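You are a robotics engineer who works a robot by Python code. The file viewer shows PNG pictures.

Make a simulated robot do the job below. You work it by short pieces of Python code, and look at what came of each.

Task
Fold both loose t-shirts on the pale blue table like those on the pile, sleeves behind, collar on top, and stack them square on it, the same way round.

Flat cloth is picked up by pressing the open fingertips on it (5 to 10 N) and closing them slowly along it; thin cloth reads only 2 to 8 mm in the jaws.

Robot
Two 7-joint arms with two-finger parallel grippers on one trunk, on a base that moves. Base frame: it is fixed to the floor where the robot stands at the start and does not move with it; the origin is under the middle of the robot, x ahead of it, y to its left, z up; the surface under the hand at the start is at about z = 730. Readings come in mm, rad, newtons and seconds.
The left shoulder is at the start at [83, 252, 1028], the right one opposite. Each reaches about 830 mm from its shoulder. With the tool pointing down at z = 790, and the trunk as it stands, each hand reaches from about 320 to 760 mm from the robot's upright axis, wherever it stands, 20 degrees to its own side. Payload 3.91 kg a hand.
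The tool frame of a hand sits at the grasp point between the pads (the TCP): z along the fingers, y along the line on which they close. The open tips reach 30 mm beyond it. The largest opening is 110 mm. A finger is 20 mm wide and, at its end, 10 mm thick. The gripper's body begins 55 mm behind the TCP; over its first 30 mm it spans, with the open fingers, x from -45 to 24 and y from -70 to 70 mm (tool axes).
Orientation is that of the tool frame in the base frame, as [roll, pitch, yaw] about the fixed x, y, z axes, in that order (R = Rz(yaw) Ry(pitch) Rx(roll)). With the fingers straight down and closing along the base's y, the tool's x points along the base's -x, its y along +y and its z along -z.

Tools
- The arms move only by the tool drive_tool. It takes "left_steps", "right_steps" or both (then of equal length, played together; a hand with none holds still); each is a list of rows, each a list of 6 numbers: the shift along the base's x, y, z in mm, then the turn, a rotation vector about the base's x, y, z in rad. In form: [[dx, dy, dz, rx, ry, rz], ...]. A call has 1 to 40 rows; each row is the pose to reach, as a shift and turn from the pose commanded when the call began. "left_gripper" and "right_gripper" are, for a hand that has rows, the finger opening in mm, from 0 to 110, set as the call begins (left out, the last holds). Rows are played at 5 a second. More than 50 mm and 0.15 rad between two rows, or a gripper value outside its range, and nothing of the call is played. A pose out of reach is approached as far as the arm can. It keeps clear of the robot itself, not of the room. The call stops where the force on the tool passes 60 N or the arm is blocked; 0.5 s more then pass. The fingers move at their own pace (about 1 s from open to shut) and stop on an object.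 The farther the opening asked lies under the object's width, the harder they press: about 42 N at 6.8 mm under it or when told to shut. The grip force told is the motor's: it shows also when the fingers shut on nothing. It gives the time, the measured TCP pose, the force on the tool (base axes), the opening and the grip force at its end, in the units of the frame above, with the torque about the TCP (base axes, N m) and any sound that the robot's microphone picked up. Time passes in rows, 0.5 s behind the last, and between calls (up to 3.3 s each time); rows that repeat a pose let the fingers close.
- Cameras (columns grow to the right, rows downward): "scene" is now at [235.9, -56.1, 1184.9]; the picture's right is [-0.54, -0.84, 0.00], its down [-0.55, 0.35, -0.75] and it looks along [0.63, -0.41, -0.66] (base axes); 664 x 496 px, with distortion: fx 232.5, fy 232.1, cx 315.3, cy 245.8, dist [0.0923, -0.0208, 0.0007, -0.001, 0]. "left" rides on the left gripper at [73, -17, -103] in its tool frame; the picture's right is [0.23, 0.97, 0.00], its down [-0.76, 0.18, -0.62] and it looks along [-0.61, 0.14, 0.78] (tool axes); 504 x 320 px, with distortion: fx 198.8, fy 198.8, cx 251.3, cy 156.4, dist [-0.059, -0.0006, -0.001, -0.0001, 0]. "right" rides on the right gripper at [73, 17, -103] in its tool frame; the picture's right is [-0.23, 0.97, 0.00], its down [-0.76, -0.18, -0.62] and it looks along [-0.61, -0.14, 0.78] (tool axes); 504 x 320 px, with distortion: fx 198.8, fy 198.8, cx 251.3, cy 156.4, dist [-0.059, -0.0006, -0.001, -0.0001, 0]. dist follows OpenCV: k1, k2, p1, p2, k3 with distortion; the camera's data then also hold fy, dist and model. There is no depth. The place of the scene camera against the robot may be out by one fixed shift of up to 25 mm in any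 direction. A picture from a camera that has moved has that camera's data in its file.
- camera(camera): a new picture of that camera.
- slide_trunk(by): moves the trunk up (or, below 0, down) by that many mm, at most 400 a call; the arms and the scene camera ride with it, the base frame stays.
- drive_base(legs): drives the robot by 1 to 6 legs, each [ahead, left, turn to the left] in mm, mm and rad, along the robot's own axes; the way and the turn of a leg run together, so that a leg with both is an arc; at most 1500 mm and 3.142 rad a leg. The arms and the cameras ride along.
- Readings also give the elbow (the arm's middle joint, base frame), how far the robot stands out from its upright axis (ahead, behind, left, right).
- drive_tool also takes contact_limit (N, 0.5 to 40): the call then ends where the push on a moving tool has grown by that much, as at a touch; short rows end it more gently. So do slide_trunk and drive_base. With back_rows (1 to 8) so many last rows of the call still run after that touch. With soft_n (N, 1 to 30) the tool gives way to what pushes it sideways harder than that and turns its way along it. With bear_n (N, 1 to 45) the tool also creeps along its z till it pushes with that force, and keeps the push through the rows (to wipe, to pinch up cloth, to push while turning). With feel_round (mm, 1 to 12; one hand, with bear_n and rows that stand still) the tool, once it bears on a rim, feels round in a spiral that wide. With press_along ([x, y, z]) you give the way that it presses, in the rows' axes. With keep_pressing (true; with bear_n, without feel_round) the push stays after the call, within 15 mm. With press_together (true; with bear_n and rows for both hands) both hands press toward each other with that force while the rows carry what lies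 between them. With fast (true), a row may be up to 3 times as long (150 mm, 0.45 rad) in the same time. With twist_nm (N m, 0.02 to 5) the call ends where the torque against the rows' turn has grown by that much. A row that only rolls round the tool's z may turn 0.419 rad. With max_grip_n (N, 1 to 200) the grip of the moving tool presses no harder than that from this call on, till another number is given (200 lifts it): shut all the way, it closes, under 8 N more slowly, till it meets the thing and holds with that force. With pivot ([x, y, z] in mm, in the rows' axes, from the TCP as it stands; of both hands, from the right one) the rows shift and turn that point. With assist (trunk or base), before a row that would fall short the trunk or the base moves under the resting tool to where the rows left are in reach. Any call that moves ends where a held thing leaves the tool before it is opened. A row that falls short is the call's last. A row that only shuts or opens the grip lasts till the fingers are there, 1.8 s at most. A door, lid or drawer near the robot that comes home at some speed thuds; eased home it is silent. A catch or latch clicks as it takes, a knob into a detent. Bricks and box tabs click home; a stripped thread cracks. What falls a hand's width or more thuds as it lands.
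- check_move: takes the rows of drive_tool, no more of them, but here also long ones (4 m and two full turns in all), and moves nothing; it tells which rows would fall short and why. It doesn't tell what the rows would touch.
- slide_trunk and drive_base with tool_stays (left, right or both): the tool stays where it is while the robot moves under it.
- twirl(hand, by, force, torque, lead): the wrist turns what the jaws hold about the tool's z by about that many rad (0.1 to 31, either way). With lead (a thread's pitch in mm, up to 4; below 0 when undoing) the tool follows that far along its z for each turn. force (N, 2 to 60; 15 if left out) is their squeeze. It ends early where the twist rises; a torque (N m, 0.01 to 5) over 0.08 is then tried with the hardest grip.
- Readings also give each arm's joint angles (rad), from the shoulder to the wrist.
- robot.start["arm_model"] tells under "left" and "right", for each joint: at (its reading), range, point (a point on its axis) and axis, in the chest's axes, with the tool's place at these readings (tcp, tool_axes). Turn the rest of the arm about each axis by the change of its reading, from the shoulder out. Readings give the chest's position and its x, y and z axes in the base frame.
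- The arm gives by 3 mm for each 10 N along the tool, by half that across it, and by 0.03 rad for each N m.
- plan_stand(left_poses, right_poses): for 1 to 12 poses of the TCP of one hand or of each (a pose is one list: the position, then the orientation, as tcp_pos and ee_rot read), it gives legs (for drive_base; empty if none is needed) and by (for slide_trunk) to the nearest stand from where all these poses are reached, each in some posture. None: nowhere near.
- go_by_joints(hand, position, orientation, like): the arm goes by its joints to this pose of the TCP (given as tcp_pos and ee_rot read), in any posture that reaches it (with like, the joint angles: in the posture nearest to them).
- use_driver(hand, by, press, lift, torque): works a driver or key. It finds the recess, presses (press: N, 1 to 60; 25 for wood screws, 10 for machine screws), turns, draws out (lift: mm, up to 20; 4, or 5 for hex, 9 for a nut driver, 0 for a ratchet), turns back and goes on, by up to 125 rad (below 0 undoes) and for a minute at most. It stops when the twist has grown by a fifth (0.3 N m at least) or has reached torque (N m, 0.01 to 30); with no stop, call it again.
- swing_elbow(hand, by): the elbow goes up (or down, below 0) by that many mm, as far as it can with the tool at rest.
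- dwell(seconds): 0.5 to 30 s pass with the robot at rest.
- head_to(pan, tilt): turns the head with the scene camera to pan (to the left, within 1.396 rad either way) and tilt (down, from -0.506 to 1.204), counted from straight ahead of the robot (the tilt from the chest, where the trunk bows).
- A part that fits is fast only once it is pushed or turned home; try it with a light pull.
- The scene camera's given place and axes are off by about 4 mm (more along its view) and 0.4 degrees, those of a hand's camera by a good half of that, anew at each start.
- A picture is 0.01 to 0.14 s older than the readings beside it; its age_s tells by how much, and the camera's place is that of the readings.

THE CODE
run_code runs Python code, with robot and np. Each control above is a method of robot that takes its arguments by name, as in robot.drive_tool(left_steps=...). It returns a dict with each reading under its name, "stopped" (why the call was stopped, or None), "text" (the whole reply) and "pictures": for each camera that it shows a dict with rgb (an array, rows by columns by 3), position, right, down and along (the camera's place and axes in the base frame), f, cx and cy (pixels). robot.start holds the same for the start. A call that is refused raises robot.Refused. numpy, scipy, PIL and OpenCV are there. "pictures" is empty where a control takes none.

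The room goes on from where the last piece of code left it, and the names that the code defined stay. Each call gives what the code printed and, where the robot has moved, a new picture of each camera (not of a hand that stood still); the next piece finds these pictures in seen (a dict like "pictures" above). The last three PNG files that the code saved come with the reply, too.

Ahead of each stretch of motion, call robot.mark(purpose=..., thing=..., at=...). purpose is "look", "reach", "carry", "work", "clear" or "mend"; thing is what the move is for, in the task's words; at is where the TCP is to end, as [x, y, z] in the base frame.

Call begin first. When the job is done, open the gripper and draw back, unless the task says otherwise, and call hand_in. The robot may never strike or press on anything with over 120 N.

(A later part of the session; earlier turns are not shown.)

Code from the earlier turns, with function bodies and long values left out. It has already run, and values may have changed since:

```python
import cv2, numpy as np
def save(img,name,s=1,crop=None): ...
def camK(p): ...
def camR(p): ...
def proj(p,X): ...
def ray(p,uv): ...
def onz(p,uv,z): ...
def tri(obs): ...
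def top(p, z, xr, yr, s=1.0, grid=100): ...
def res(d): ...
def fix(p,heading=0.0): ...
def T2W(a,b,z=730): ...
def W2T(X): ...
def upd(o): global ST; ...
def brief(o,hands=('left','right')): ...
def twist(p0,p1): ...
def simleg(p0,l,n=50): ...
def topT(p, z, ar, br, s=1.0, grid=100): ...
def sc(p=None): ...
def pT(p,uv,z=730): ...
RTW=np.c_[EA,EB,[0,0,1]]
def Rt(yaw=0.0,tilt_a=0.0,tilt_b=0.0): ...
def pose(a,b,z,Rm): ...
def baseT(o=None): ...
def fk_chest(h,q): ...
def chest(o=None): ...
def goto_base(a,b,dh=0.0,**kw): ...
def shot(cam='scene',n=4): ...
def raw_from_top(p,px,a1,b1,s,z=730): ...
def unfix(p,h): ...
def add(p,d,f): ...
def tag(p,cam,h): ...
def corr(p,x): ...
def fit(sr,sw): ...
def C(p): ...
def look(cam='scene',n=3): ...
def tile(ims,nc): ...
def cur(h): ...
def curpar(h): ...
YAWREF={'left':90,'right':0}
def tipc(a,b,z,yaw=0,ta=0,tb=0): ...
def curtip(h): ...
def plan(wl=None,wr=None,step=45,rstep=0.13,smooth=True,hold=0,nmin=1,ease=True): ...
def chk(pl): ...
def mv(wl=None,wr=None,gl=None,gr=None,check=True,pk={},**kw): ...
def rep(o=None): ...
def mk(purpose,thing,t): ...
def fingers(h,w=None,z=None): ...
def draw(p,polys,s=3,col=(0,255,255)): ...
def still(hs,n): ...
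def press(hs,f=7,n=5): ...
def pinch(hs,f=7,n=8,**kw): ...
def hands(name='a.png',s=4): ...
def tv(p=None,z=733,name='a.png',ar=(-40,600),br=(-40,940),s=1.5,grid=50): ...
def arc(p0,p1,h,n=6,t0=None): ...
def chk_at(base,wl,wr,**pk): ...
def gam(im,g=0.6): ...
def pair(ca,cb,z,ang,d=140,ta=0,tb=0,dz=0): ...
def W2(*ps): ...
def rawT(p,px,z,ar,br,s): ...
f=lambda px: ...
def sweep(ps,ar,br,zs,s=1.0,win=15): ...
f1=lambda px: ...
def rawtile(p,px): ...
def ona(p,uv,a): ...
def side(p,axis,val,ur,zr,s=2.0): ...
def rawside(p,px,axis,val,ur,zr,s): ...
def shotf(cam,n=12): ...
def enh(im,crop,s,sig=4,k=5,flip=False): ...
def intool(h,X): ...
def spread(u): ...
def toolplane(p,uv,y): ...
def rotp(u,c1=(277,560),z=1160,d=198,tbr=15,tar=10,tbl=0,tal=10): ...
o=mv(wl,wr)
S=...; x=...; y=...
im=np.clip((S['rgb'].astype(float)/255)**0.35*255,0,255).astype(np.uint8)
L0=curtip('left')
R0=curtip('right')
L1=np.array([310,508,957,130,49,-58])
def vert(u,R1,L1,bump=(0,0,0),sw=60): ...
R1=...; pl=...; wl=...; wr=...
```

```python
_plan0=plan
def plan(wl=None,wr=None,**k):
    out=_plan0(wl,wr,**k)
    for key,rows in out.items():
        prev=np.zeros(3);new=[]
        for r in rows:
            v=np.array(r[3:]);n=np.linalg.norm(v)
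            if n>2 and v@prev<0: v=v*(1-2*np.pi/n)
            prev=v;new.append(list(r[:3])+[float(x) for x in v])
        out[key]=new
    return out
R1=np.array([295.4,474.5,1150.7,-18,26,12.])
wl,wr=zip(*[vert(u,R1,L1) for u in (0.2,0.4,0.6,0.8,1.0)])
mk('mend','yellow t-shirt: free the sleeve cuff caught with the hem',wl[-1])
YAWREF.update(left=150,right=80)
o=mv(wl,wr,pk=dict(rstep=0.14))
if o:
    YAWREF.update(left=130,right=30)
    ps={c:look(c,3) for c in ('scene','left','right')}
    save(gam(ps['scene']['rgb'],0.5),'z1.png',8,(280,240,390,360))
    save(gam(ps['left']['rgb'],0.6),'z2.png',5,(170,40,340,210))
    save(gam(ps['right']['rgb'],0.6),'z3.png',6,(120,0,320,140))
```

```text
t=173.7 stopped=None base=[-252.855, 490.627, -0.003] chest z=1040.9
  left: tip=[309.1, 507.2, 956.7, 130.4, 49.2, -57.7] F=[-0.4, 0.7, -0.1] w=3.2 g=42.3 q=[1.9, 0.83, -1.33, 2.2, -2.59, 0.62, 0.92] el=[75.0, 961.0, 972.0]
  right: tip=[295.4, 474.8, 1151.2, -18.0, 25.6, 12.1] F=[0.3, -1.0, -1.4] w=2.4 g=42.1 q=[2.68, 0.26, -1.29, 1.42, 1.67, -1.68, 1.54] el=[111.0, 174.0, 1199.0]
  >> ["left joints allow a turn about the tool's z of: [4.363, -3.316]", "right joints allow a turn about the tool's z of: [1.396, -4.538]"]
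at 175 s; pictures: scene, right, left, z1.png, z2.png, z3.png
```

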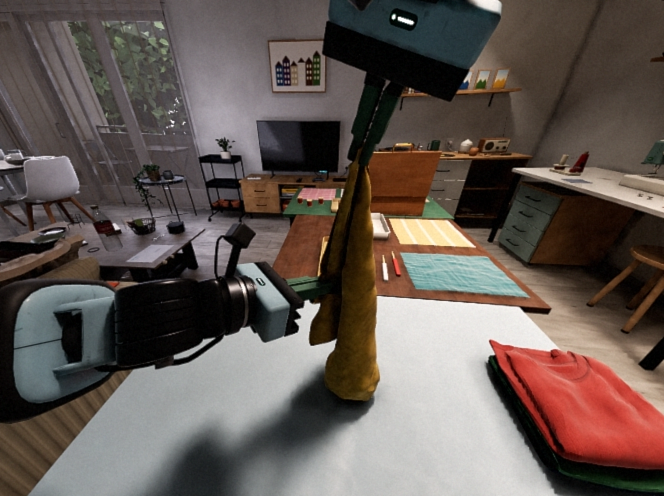

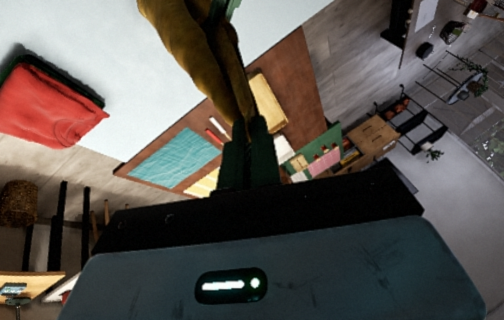

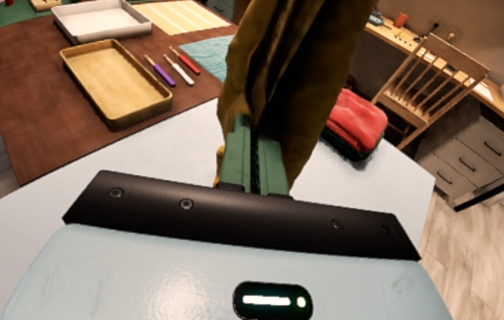

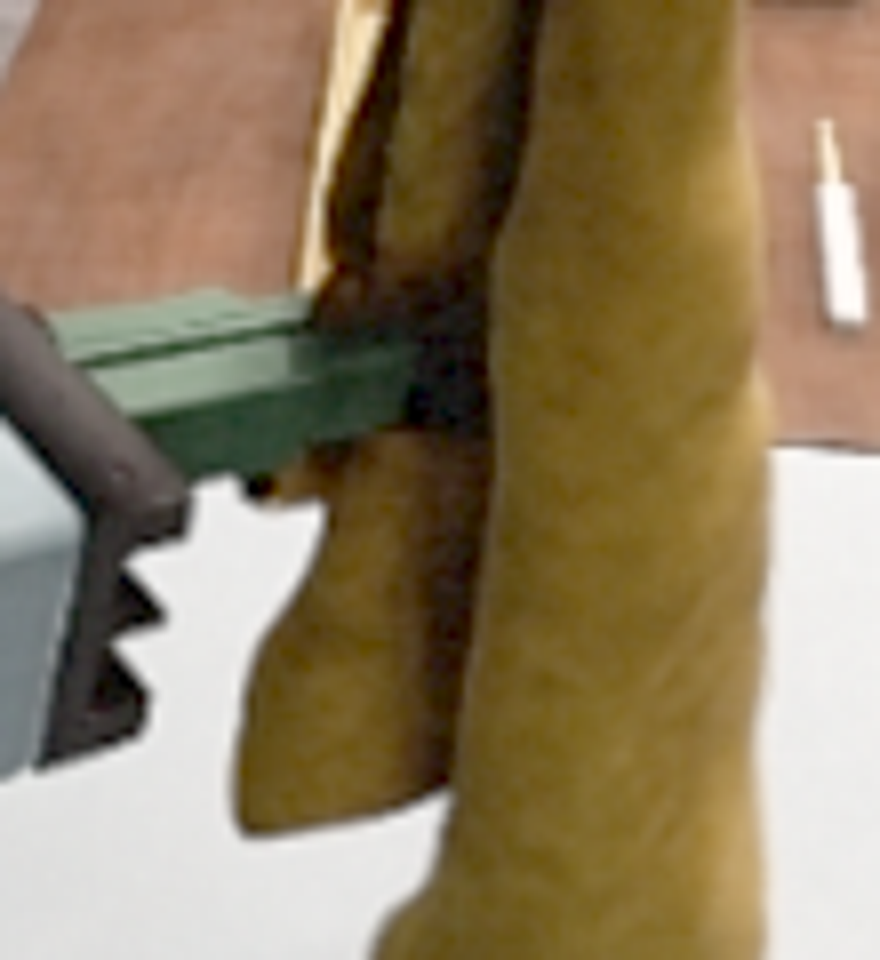

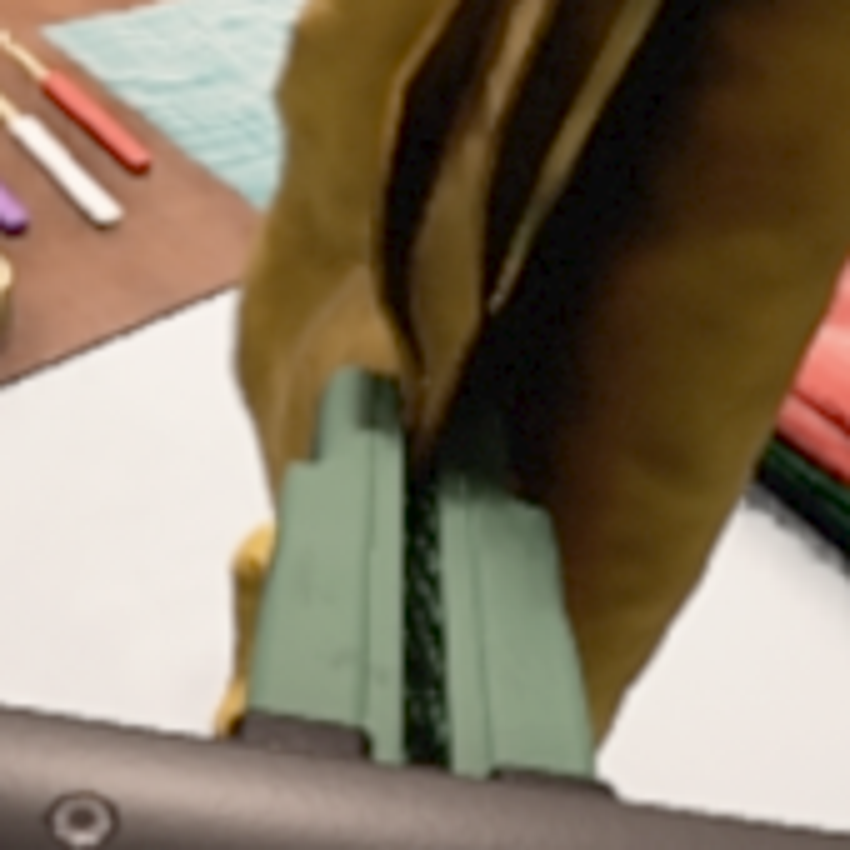

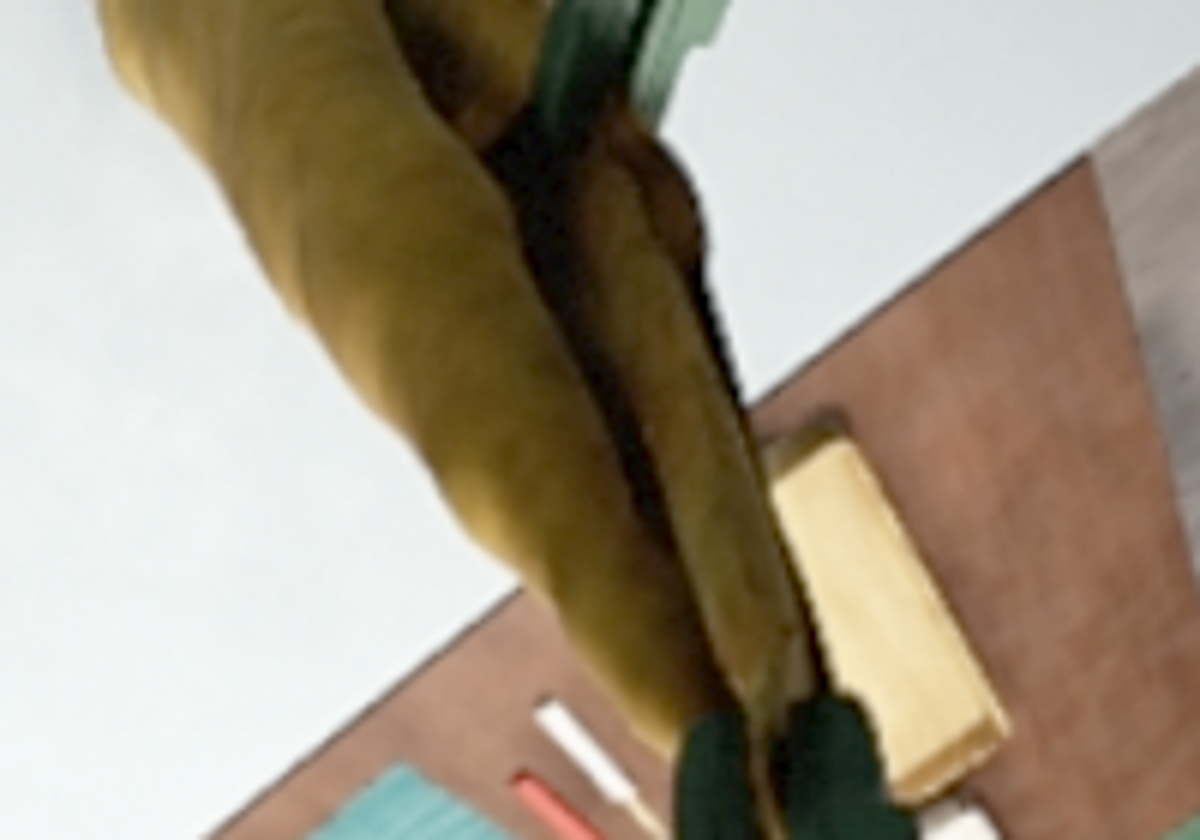

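```python
L0=curtip('left');R0=curtip('right');p_,R_=cur('left');Z=RTW.T@R_[:,2];print(Z)
e=R0[:3]-L0[:3];e/=np.linalg.norm(e)
t=L0.copy();t[:3]+=20*e-2*Z
mk('mend','yellow t-shirt: regrip the hem clear of the cuff',t)
pl=plan([t.tolist()],None,nmin=3); pl['left_steps']=[[0]*6]*2+pl['left_steps']
o=upd(robot.drive_tool(**pl,left_gripper=26)); rep(o)
ps={c:look(c,4) for c in ('scene','left','right')}
save(gam(ps['scene']['rgb'],0.45),'z1.png',8,(280,240,390,360))
save(gam(ps['left']['rgb'],0.5),'z2.png',6,(170,40,340,210))
save(gam(ps['right']['rgb'],0.5),'z3.png',6,(120,0,320,140))
```

```text
[ 0.62936719 -0.73738936 -0.24526286]
t=176.5 stopped=None base=[-252.855, 490.627, -0.003] chest z=1040.9
  left: tip=[305.8, 506.0, 976.8, 130.0, 48.7, -57.9] F=[-0.2, 0.6, -0.1] w=26.2 g=0.2 q=[1.95, 0.82, -1.32, 2.21, -2.52, 0.64, 0.9] el=[78.0, 960.0, 984.0]
  right: tip=[295.7, 474.7, 1151.0, -17.9, 25.7, 12.1] F=[0.2, -1.0, -1.2] w=2.4 g=41.7 q=[2.68, 0.26, -1.29, 1.42, 1.67, -1.68, 1.54] el=[112.0, 173.0, 1199.0]
  >> ["left joints allow a turn about the tool's z of: [4.363, -3.316]"]
at 176 s; pictures: scene, left, z1.png, z2.png, z3.png
```

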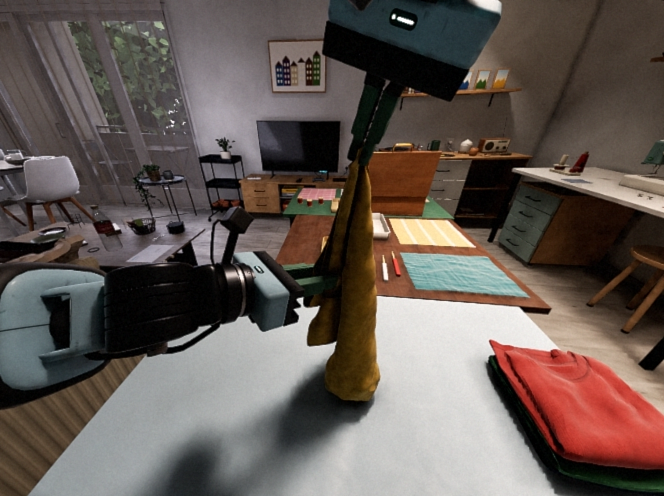

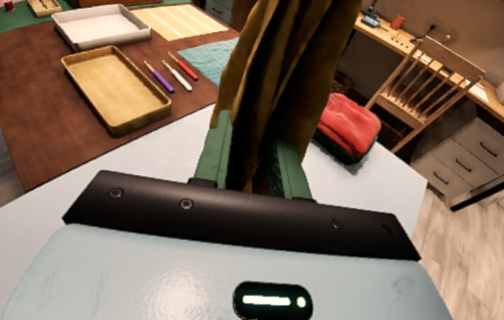

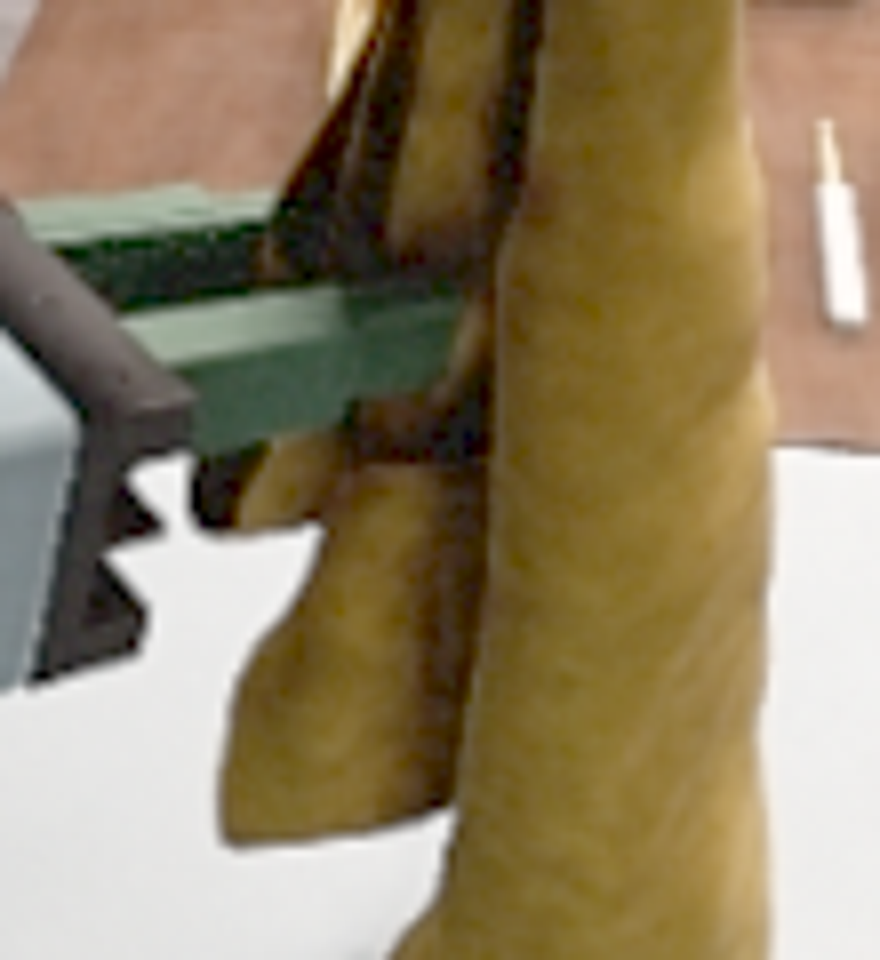

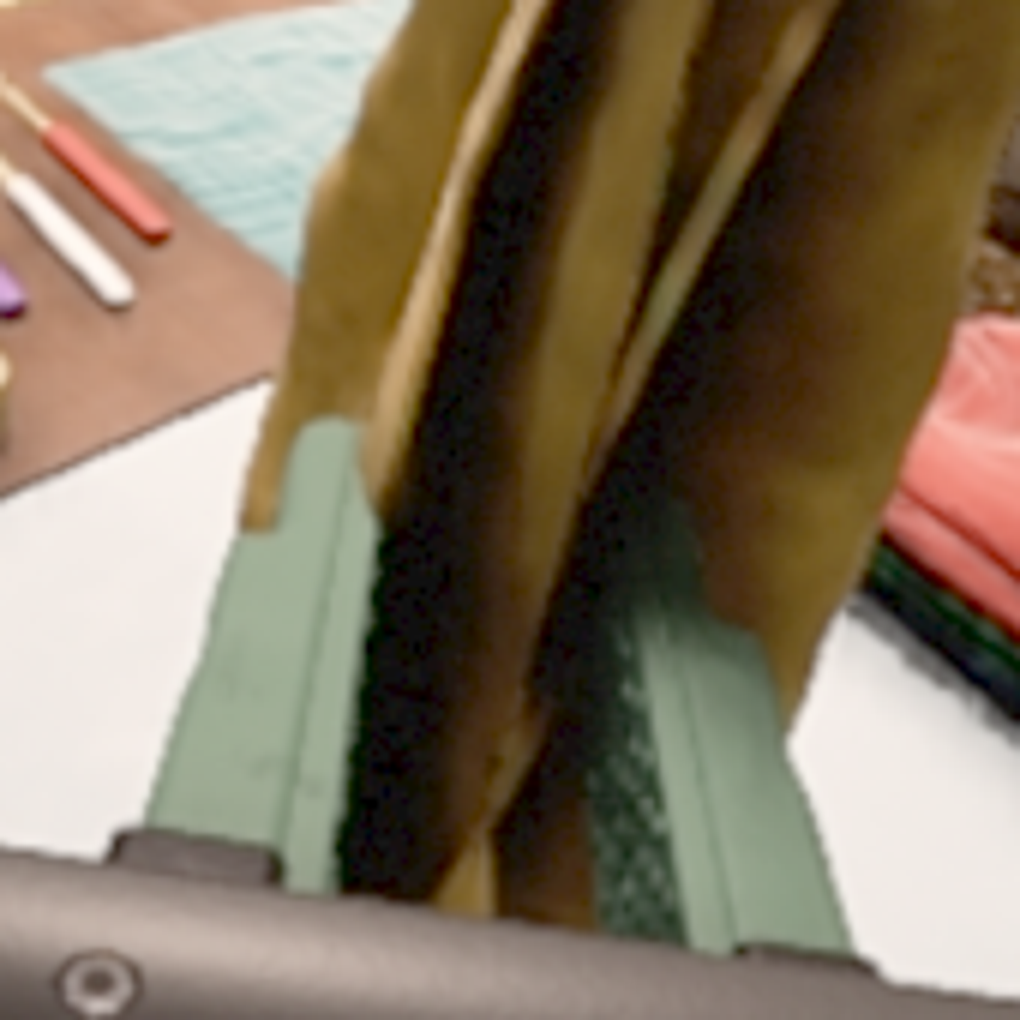

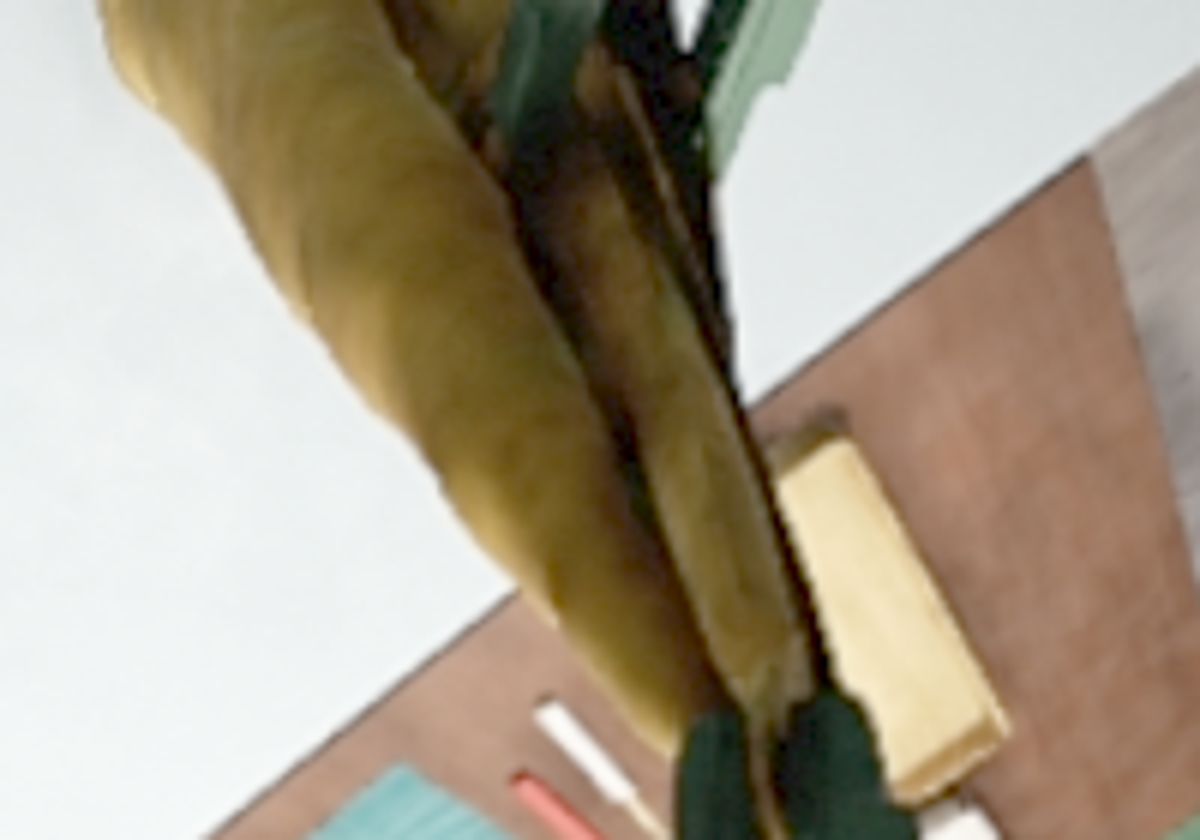

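```python
t=curtip('left');t[:3]+=-5*Z+2*e
pl=plan([t.tolist()],None,nmin=2,hold=3)
o=upd(robot.drive_tool(**pl,left_gripper=0,max_grip_n=35)); rep(o)
ps={c:look(c,4) for c in ('scene','left','right')}
save(gam(ps['scene']['rgb'],0.45),'z1.png',8,(280,240,390,360))
save(gam(ps['left']['rgb'],0.5),'z2.png',5,(170,40,340,210))
print(np.linalg.norm(curtip('left')[:3]-curtip('right')[:3]))
```

```text
t=177.5 stopped=None base=[-252.855, 490.627, -0.003] chest z=1041.9
  left: tip=[302.8, 508.6, 979.9, 130.0, 48.7, -58.0] F=[-0.6, 0.5, 0.1] w=3.2 g=42.5 q=[1.96, 0.84, -1.33, 2.22, -2.52, 0.64, 0.92] el=[76.0, 963.0, 989.0]
  right: tip=[295.9, 474.8, 1150.7, -17.9, 25.6, 12.2] F=[0.4, -1.2, -1.2] w=2.4 g=41.8 q=[2.68, 0.26, -1.29, 1.42, 1.66, -1.68, 1.54] el=[112.0, 173.0, 1199.0]
  >> ['left_mean force: [-0.65, 0.51, 0.15]', 'right_mean force: [0.26, -1.11, -1.26]', "left joints allow a turn about the tool's z of: [4.363, -3.316]"]
174.2735586130473
at 178 s; pictures: scene, left, z1.png, z2.png
```

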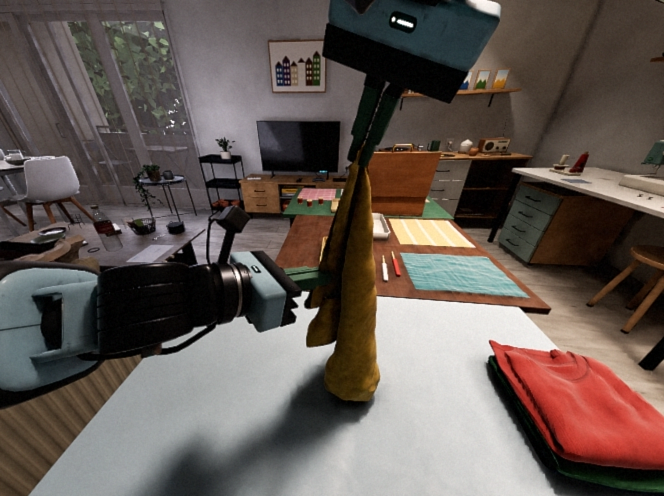

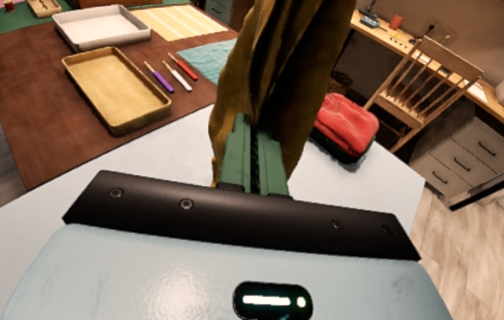

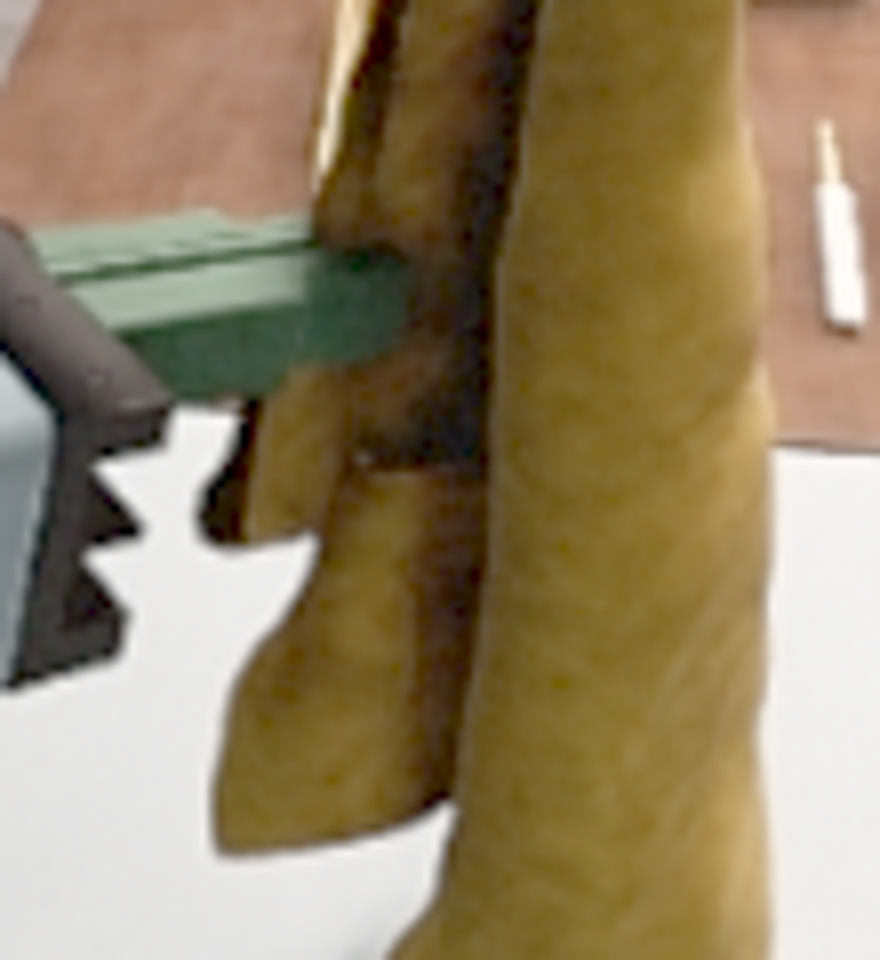

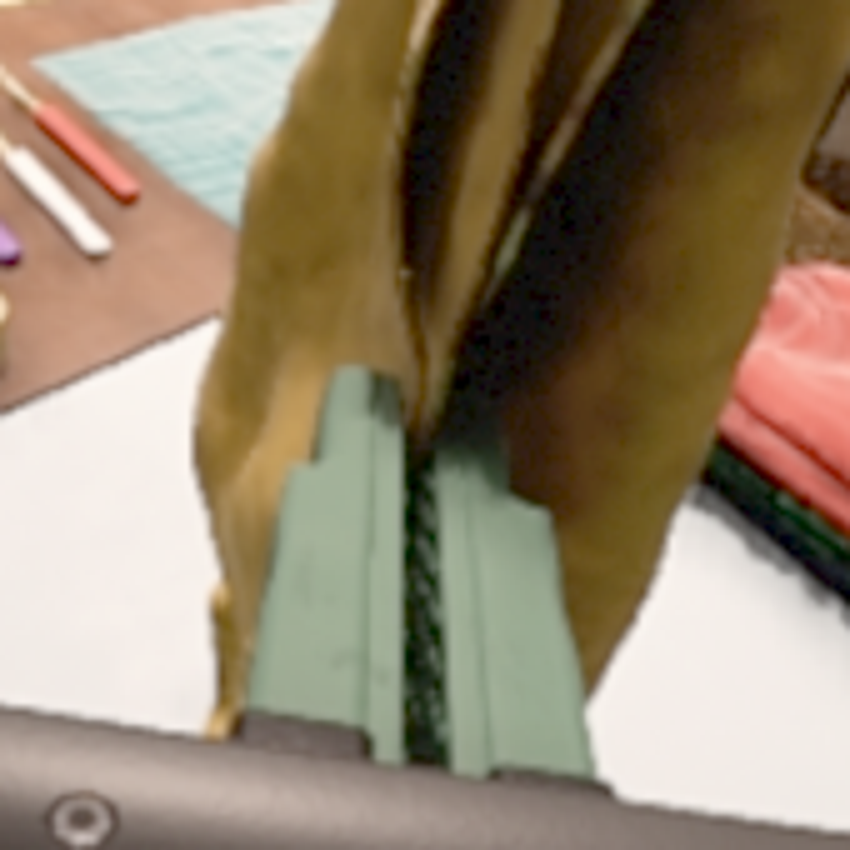

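```python
L0=curtip('left');R0=curtip('right')
def spread(u):
    th0=np.arctan2(R0[2]-L0[2],L0[1]-R0[1]); th=th0*(1-u); d=174
    Rr=R0+(np.array([290,402,1175,90,12,5])-R0)*u
    Ll=L0+(np.array([290,576,1175,90,12,-12])-L0)*u
    Ll[1]=Rr[1]+d*np.cos(th); Ll[2]=Rr[2]-d*np.sin(th)
    return Ll.tolist(),Rr.tolist()
wl,wr=zip(*[spread(u) for u in (0.2,0.4,0.6,0.8,1.0)])
mk('work','yellow t-shirt: spread it by the hem',wl[-1])
o=mv(wl,wr)
if o:
    YAWREF.update(left=90,right=90)
    ps={c:look(c,4) for c in ('scene','left','right')}
    save(side(ps['scene'],'a',290,(300,720),(730,1230),2.2),'z1.png')
    save(gam(ps['scene']['rgb'],0.5),'z2.png',8,(185,95,325,235))
```

```text
t=181.3 stopped=None base=[-252.946, 490.587, -0.003] chest z=1041.2
  left: tip=[289.6, 575.3, 1175.8, 90.0, 12.2, -12.2] F=[-2.4, 1.3, -0.6] w=3.2 g=42.0 q=[2.77, 0.38, -1.39, 1.24, -1.19, 1.82, -0.55] el=[93.0, 832.0, 1217.0]
  right: tip=[289.5, 402.2, 1176.0, 90.3, 12.1, 5.5] F=[2.6, -1.7, -0.2] w=2.4 g=42.1 q=[2.69, 0.25, -1.21, 1.16, 1.75, -2.0, -0.55] el=[109.0, 175.0, 1204.0]
  >> ["left joints allow a turn about the tool's z of: [2.443, -3.491]", "right joints allow a turn about the tool's z of: [3.665, -2.443]"]
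at 183 s; pictures: scene, right, left, z1.png, z2.png
```

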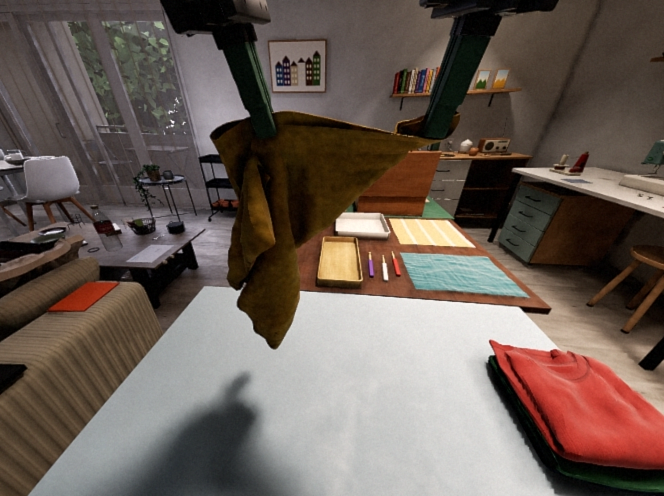

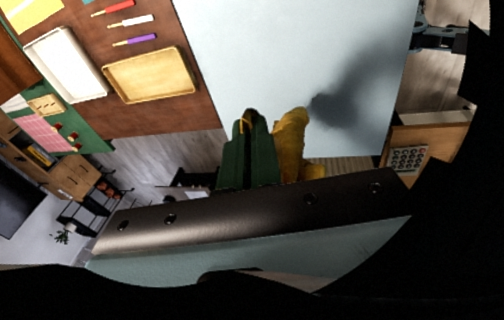

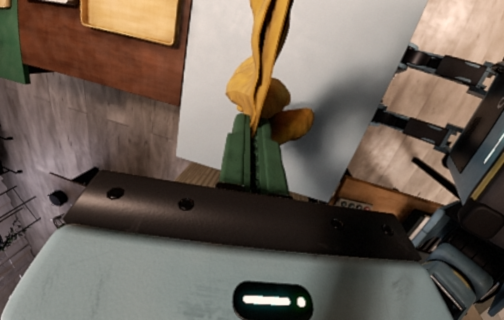

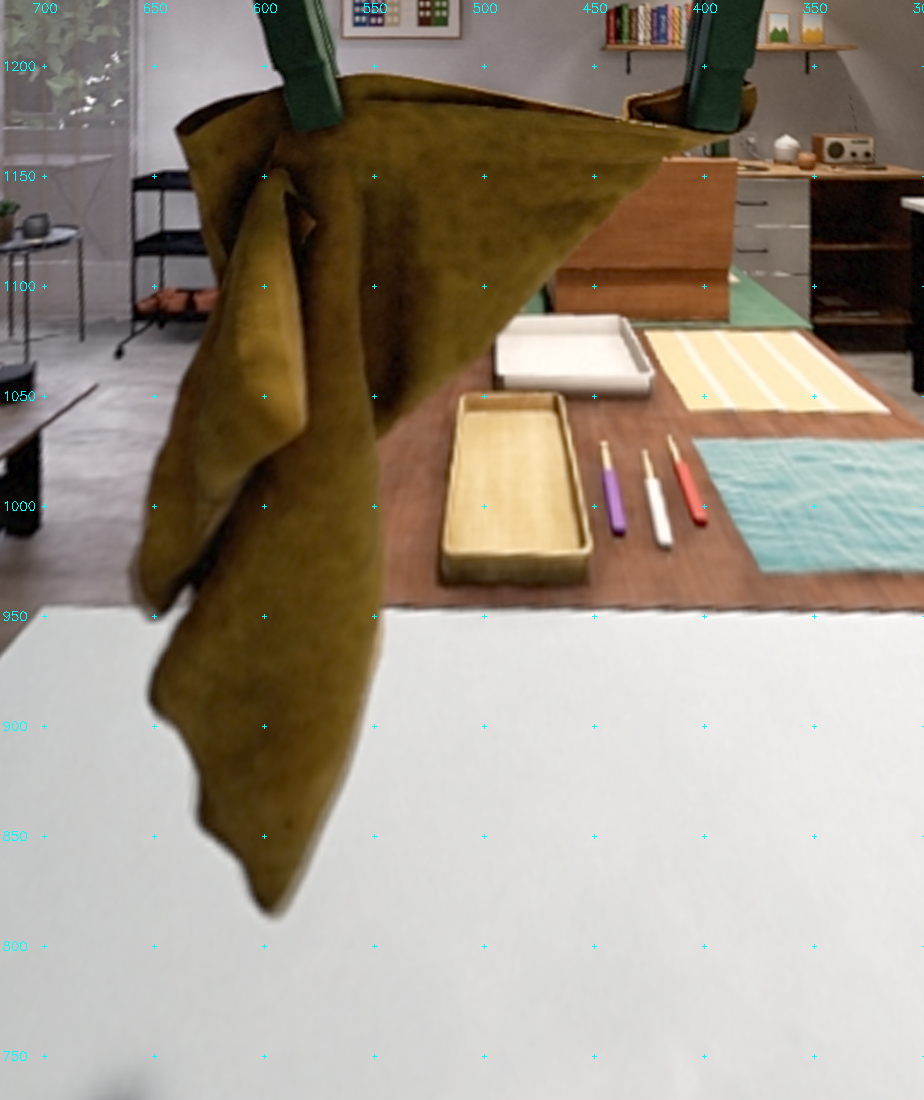

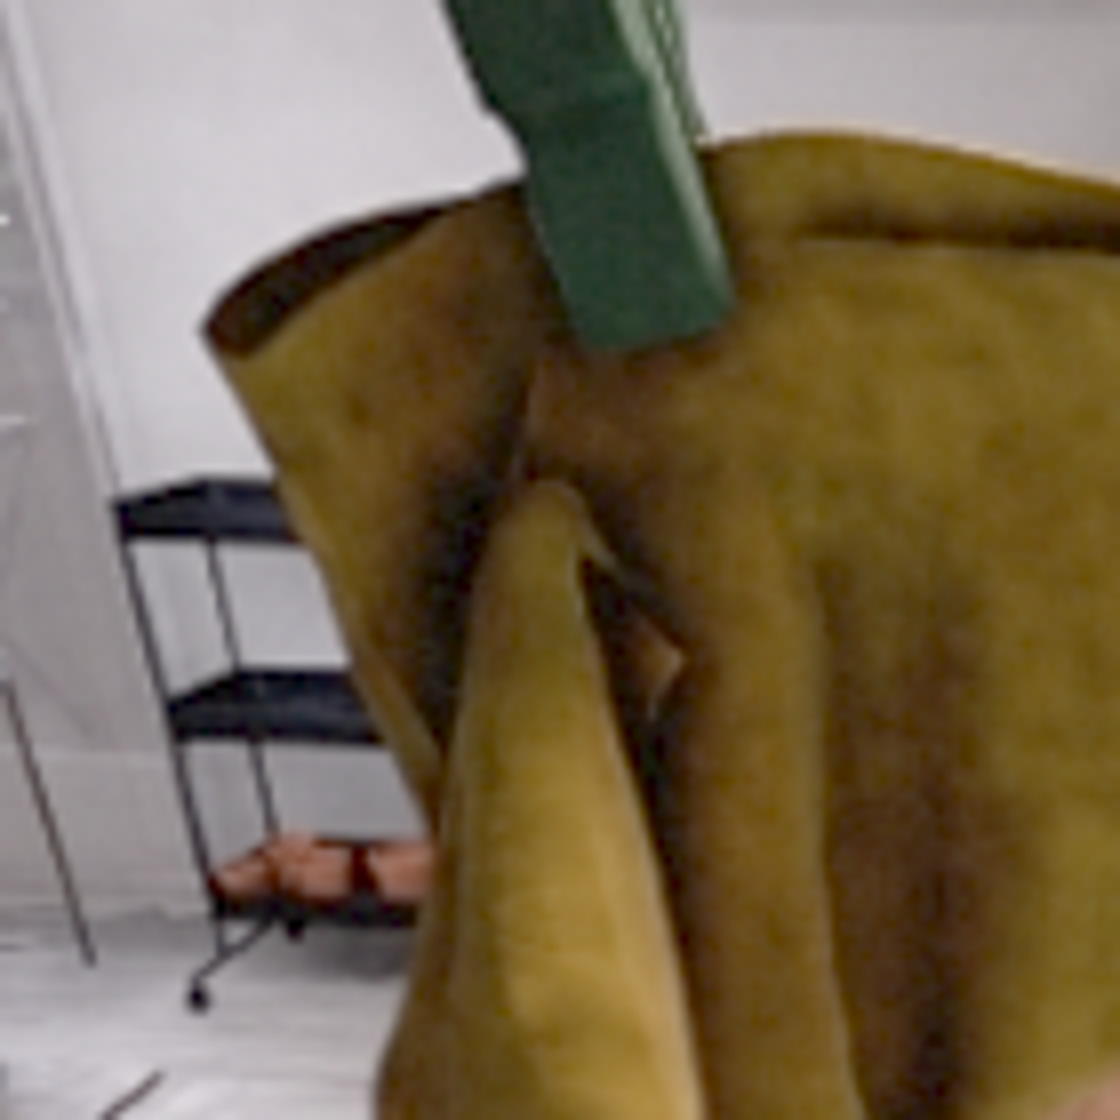

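```python
L0=curtip('left');R0=curtip('right')
L1=np.array([303,509,981,130,49,-58.]);R1=np.array([295.4,474.5,1150.7,-25,26,12.])
wl,wr=zip(*[vert(u,R1,L1,sw=0) for u in (0.2,0.4,0.6,0.8,1.0)])
mk('mend','yellow t-shirt: sleeve cuff snagged on the body',wl[-1])
YAWREF.update(left=110,right=30)
o=mv(wl,wr,pk=dict(rstep=0.14))
if o:
    YAWREF.update(left=130,right=30)
    t=L1.copy();t[:3]+=-30*Z; t2=L1.copy();t2[:3]+=-75*Z;t2[2]=955
    pl=plan([t.tolist(),t2.tolist()],None,step=22); pl['left_steps']=[[0]*6]*2+pl['left_steps']
    o=upd(robot.drive_tool(**pl,left_gripper=60)); rep(o)
    ps={c:look(c,4) for c in ('scene','left','right')}
    save(gam(ps['scene']['rgb'],0.45),'z1.png',8,(280,260,390,380))
    save(gam(ps['left']['rgb'],0.5),'z2.png',5,(150,10,360,210))
    save(gam(ps['right']['rgb'],0.5),'z3.png',6,(120,0,320,140))
```

```text
t=186.5 stopped=None base=[-252.895, 490.719, -0.003] chest z=1040.6
  left: tip=[303.6, 509.8, 980.7, 130.0, 48.9, -58.0] F=[-0.4, 1.1, 0.4] w=3.0 g=42.2 q=[1.95, 0.84, -1.31, 2.22, -2.5, 0.64, 0.89] el=[75.0, 964.0, 985.0]
  right: tip=[295.8, 474.1, 1149.5, -25.4, 25.9, 12.1] F=[0.2, -1.1, -1.0] w=2.4 g=42.1 q=[2.69, 0.27, -1.3, 1.43, 1.67, -1.67, 1.67] el=[110.0, 171.0, 1200.0]
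  >> ["left joints allow a turn about the tool's z of: [4.363, -3.316]", "right joints allow a turn about the tool's z of: [1.396, -4.538]"]
t=188.8 stopped=None base=[-252.855, 490.627, -0.003] chest z=1041.0
  left: tip=[255.1, 564.8, 954.5, 129.5, 48.7, -58.3] F=[-0.4, 0.8, 0.1] w=60.2 g=0.0 q=[1.85, 1.08, -1.31, 2.41, -2.58, 0.56, 0.92] el=[11.0, 1017.0, 981.0]
  right: tip=[296.1, 474.4, 1149.4, -25.2, 25.8, 12.1] F=[0.2, -0.7, -0.8] w=2.4 g=42.6 q=[2.69, 0.27, -1.3, 1.42, 1.67, -1.67, 1.66] el=[110.0, 171.0, 1200.0]
  >> ["left joints allow a turn about the tool's z of: [4.189, -3.316]"]
at 189 s; pictures: scene, right, left, z1.png, z2.png, z3.png
```

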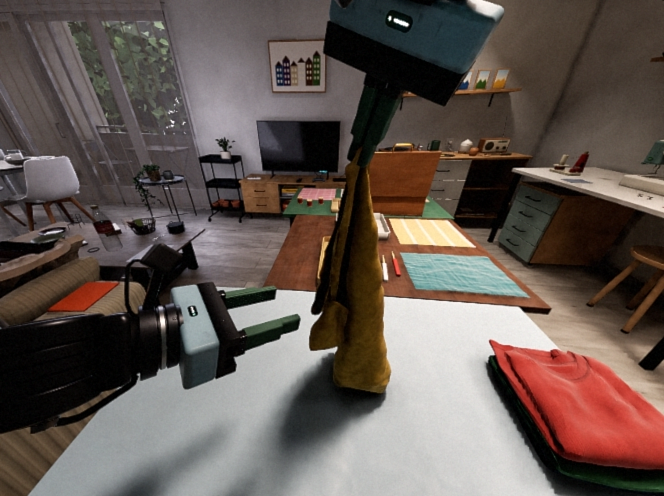

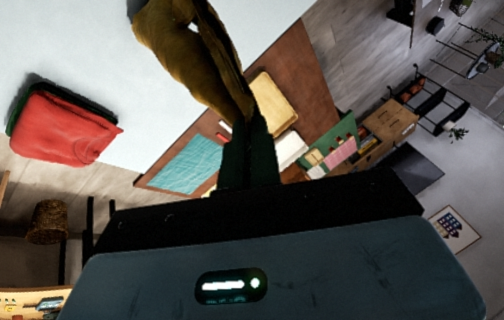

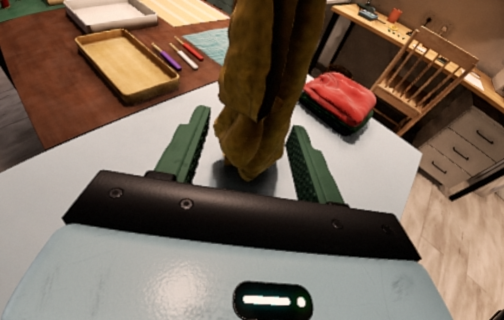

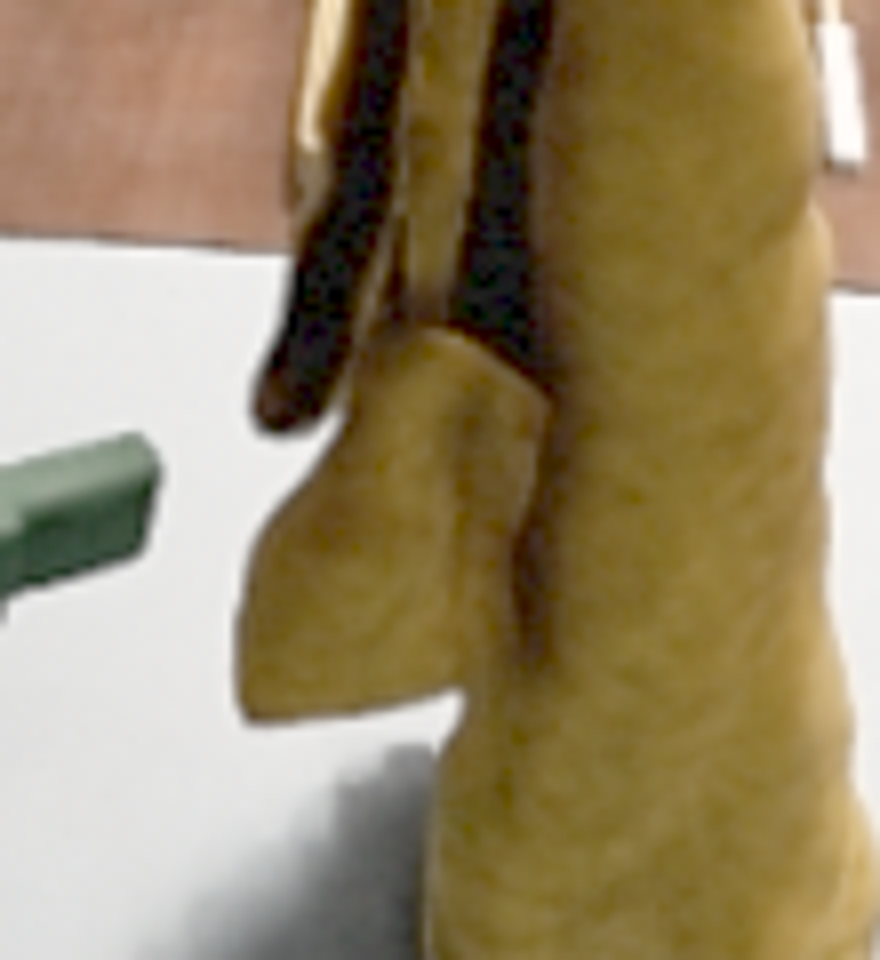

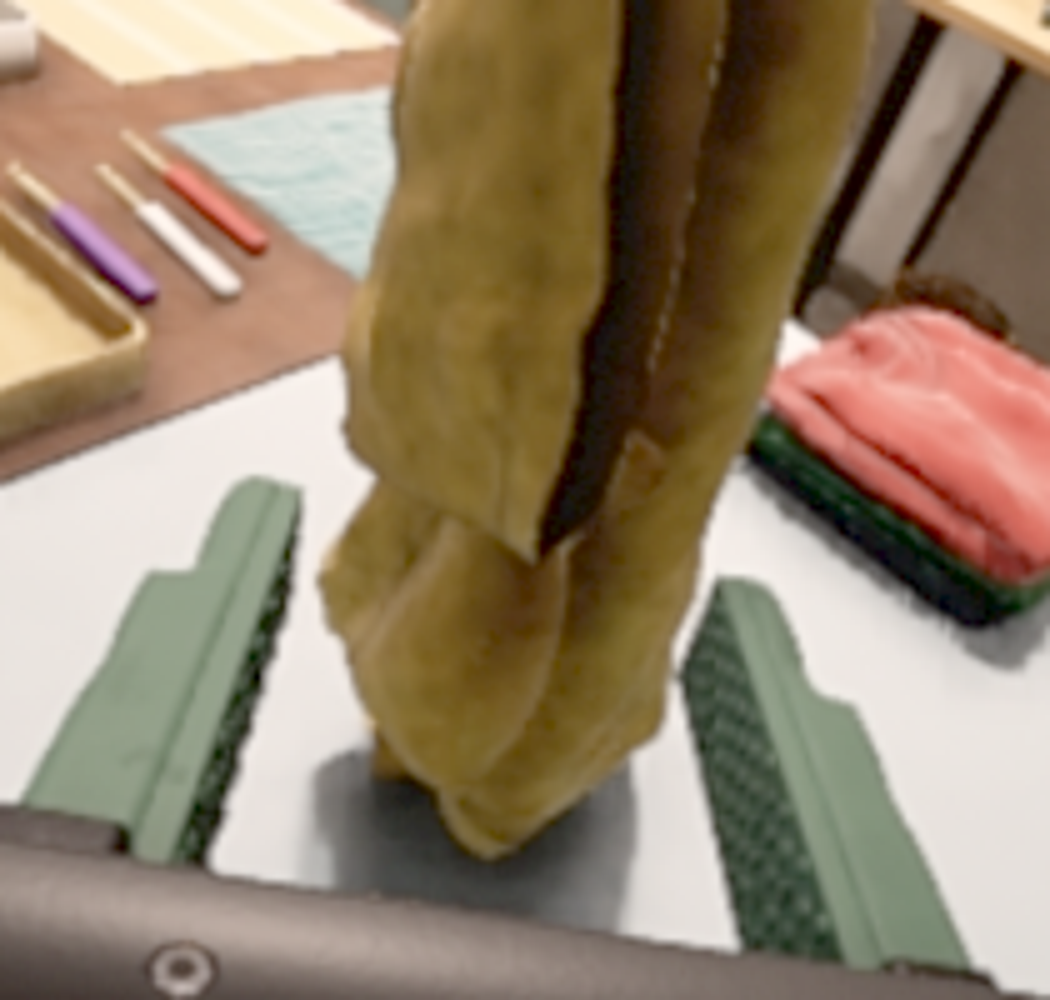

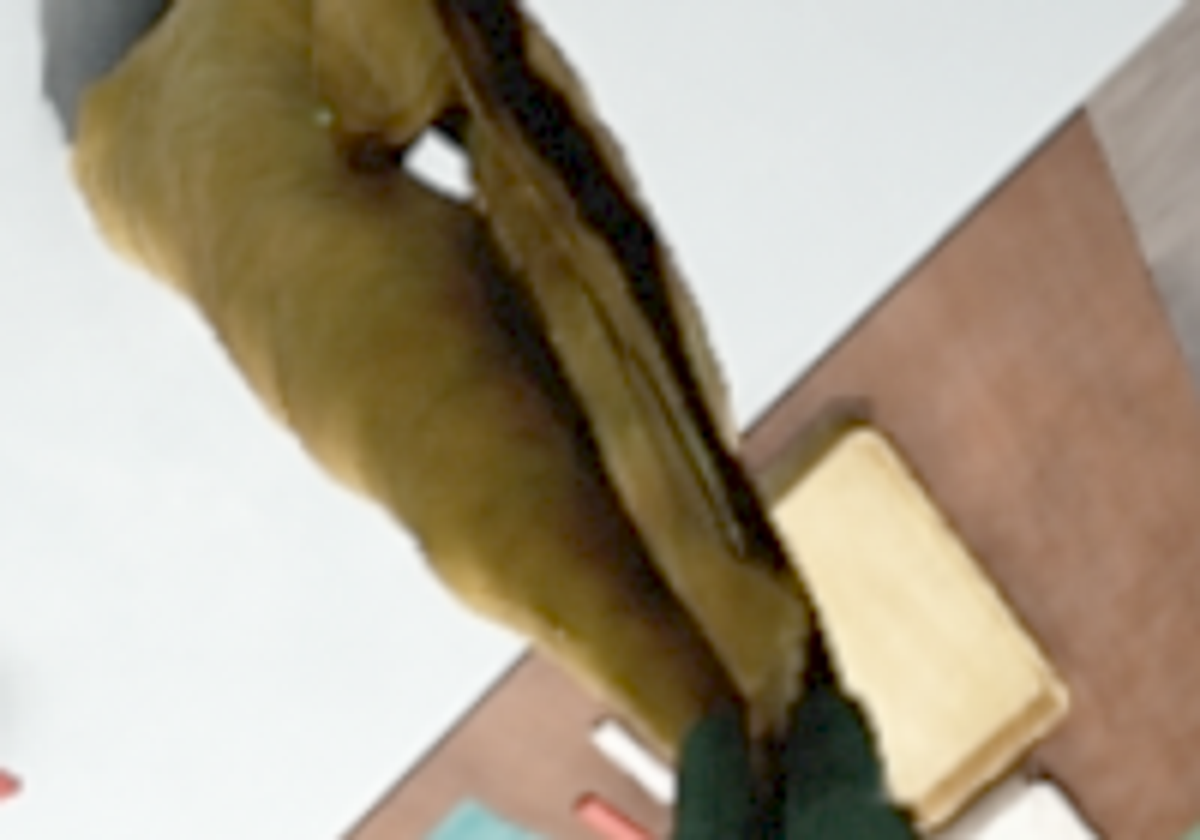

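```python
S=ps['scene'];Lp=ps['left'];Rp=ps['right']
su=lambda x,y:(280+(x+.5)/8-.5,260+(y+.5)/8-.5)
lu=lambda x,y:(150+(x+.5)/5-.5,10+(y+.5)/5-.5)
pts={}
for nm,a_,b_ in [('Y',(280,428),(537,560)),('tip',(248,718),(468,790)),('cuff',(548,400),(662,458)),('top',(440,332),(632,435))]:
    X,err=tri([(S,su(*a_)),(Lp,lu(*b_))]);pts[nm]=X;print(nm,W2T(X).round(),np.round(err,1),intool('left',X))
def epi(p,uv,q,ts):
    v=ray(p,uv)[0];P=np.array(p['position'])+np.outer(ts,v);return P
im=cv2.resize(gam(Lp['rgb'],0.5),None,fx=6,fy=6,interpolation=cv2.INTER_CUBIC)
for k,xy in enumerate([(248,718),(245,600),(280,510),(345,430),(455,690),(455,480),(548,400),(520,540)]):
    P=epi(S,su(*xy),Lp,np.arange(370,470,10.));uv=(proj(Lp,P)+.5)*6-.5
    for j,q in enumerate(uv): cv2.circle(im,tuple(q.round().astype(int)),3 if j%5 else 5,(0,255,255) if k%2 else (255,0,255),-1)
    cv2.putText(im,str(k),tuple(uv[0].round().astype(int)),0,0.7,(255,255,255),2)
save(im,'z1.png',1,(190*6,60*6,320*6,200*6))
```

```text
Y [274. 522. 922.] [1. 1.] [-20.8  13.2  52. ]
tip [269. 528. 845.] [0.3 0.3] [-96.6  13.6  62.5]
cuff [281. 470. 924.] [3.2 3.2] [-7.2 41.4 93.9]
top [280. 491. 941.] [3.3 3.3] [ 4.2 28.2 73.2]
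at 189 s; pictures: z1.png
```

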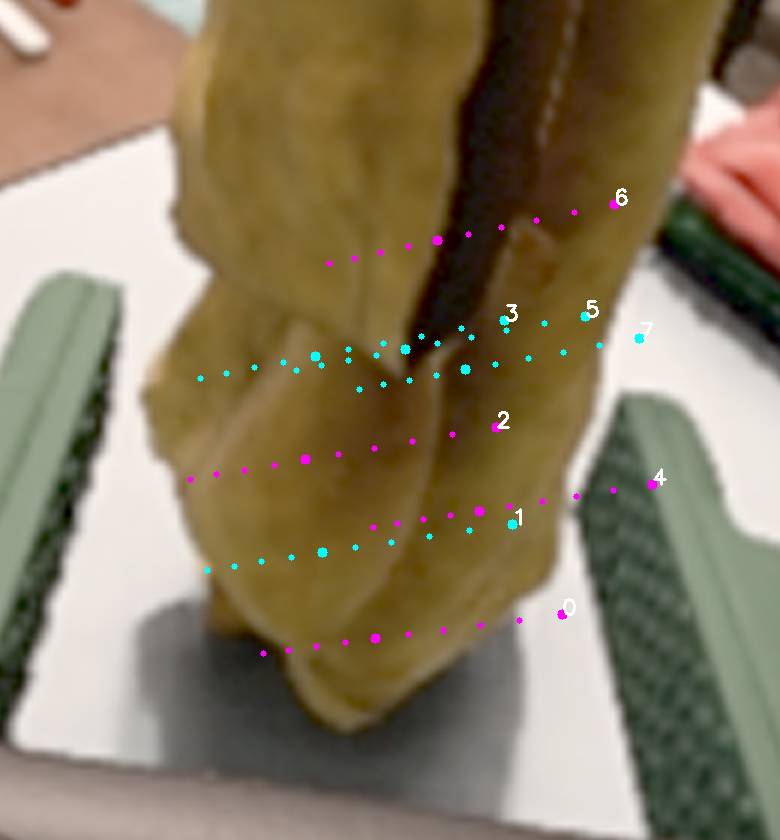

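```python
G=np.array([288,510,868,130,49,-58.])
pre=G.copy();pre[:3]-=55*Z
mk('mend','yellow t-shirt: take the snagged sleeve',G)
o=mv([pre.tolist(),G.tolist()],None,gl=52,pk=dict(step=25))
ps={c:look(c,3) for c in ('scene','left')}
save(gam(ps['scene']['rgb'],0.45),'z1.png',8,(270,270,390,390))
save(gam(ps['left']['rgb'],0.5),'z2.png',5,(150,10,360,210))
```

```text
t=190.7 stopped=None base=[-252.855, 490.627, -0.003] chest z=1041.2
  left: tip=[289.1, 509.3, 868.5, 130.2, 49.4, -57.9] F=[-0.4, 0.6, 0.0] w=52.2 g=0.0 q=[1.36, 0.76, -1.03, 2.21, -2.7, 0.62, 0.63] el=[26.0, 947.0, 855.0]
  right: tip=[296.0, 474.6, 1149.5, -25.2, 25.9, 12.1] F=[0.4, -0.6, -0.8] w=2.4 g=42.1 q=[2.68, 0.27, -1.3, 1.43, 1.67, -1.67, 1.67] el=[110.0, 171.0, 1200.0]
  >> ["left joints allow a turn about the tool's z of: [3.84, -3.491]"]
at 191 s; pictures: scene, left, z1.png, z2.png
```

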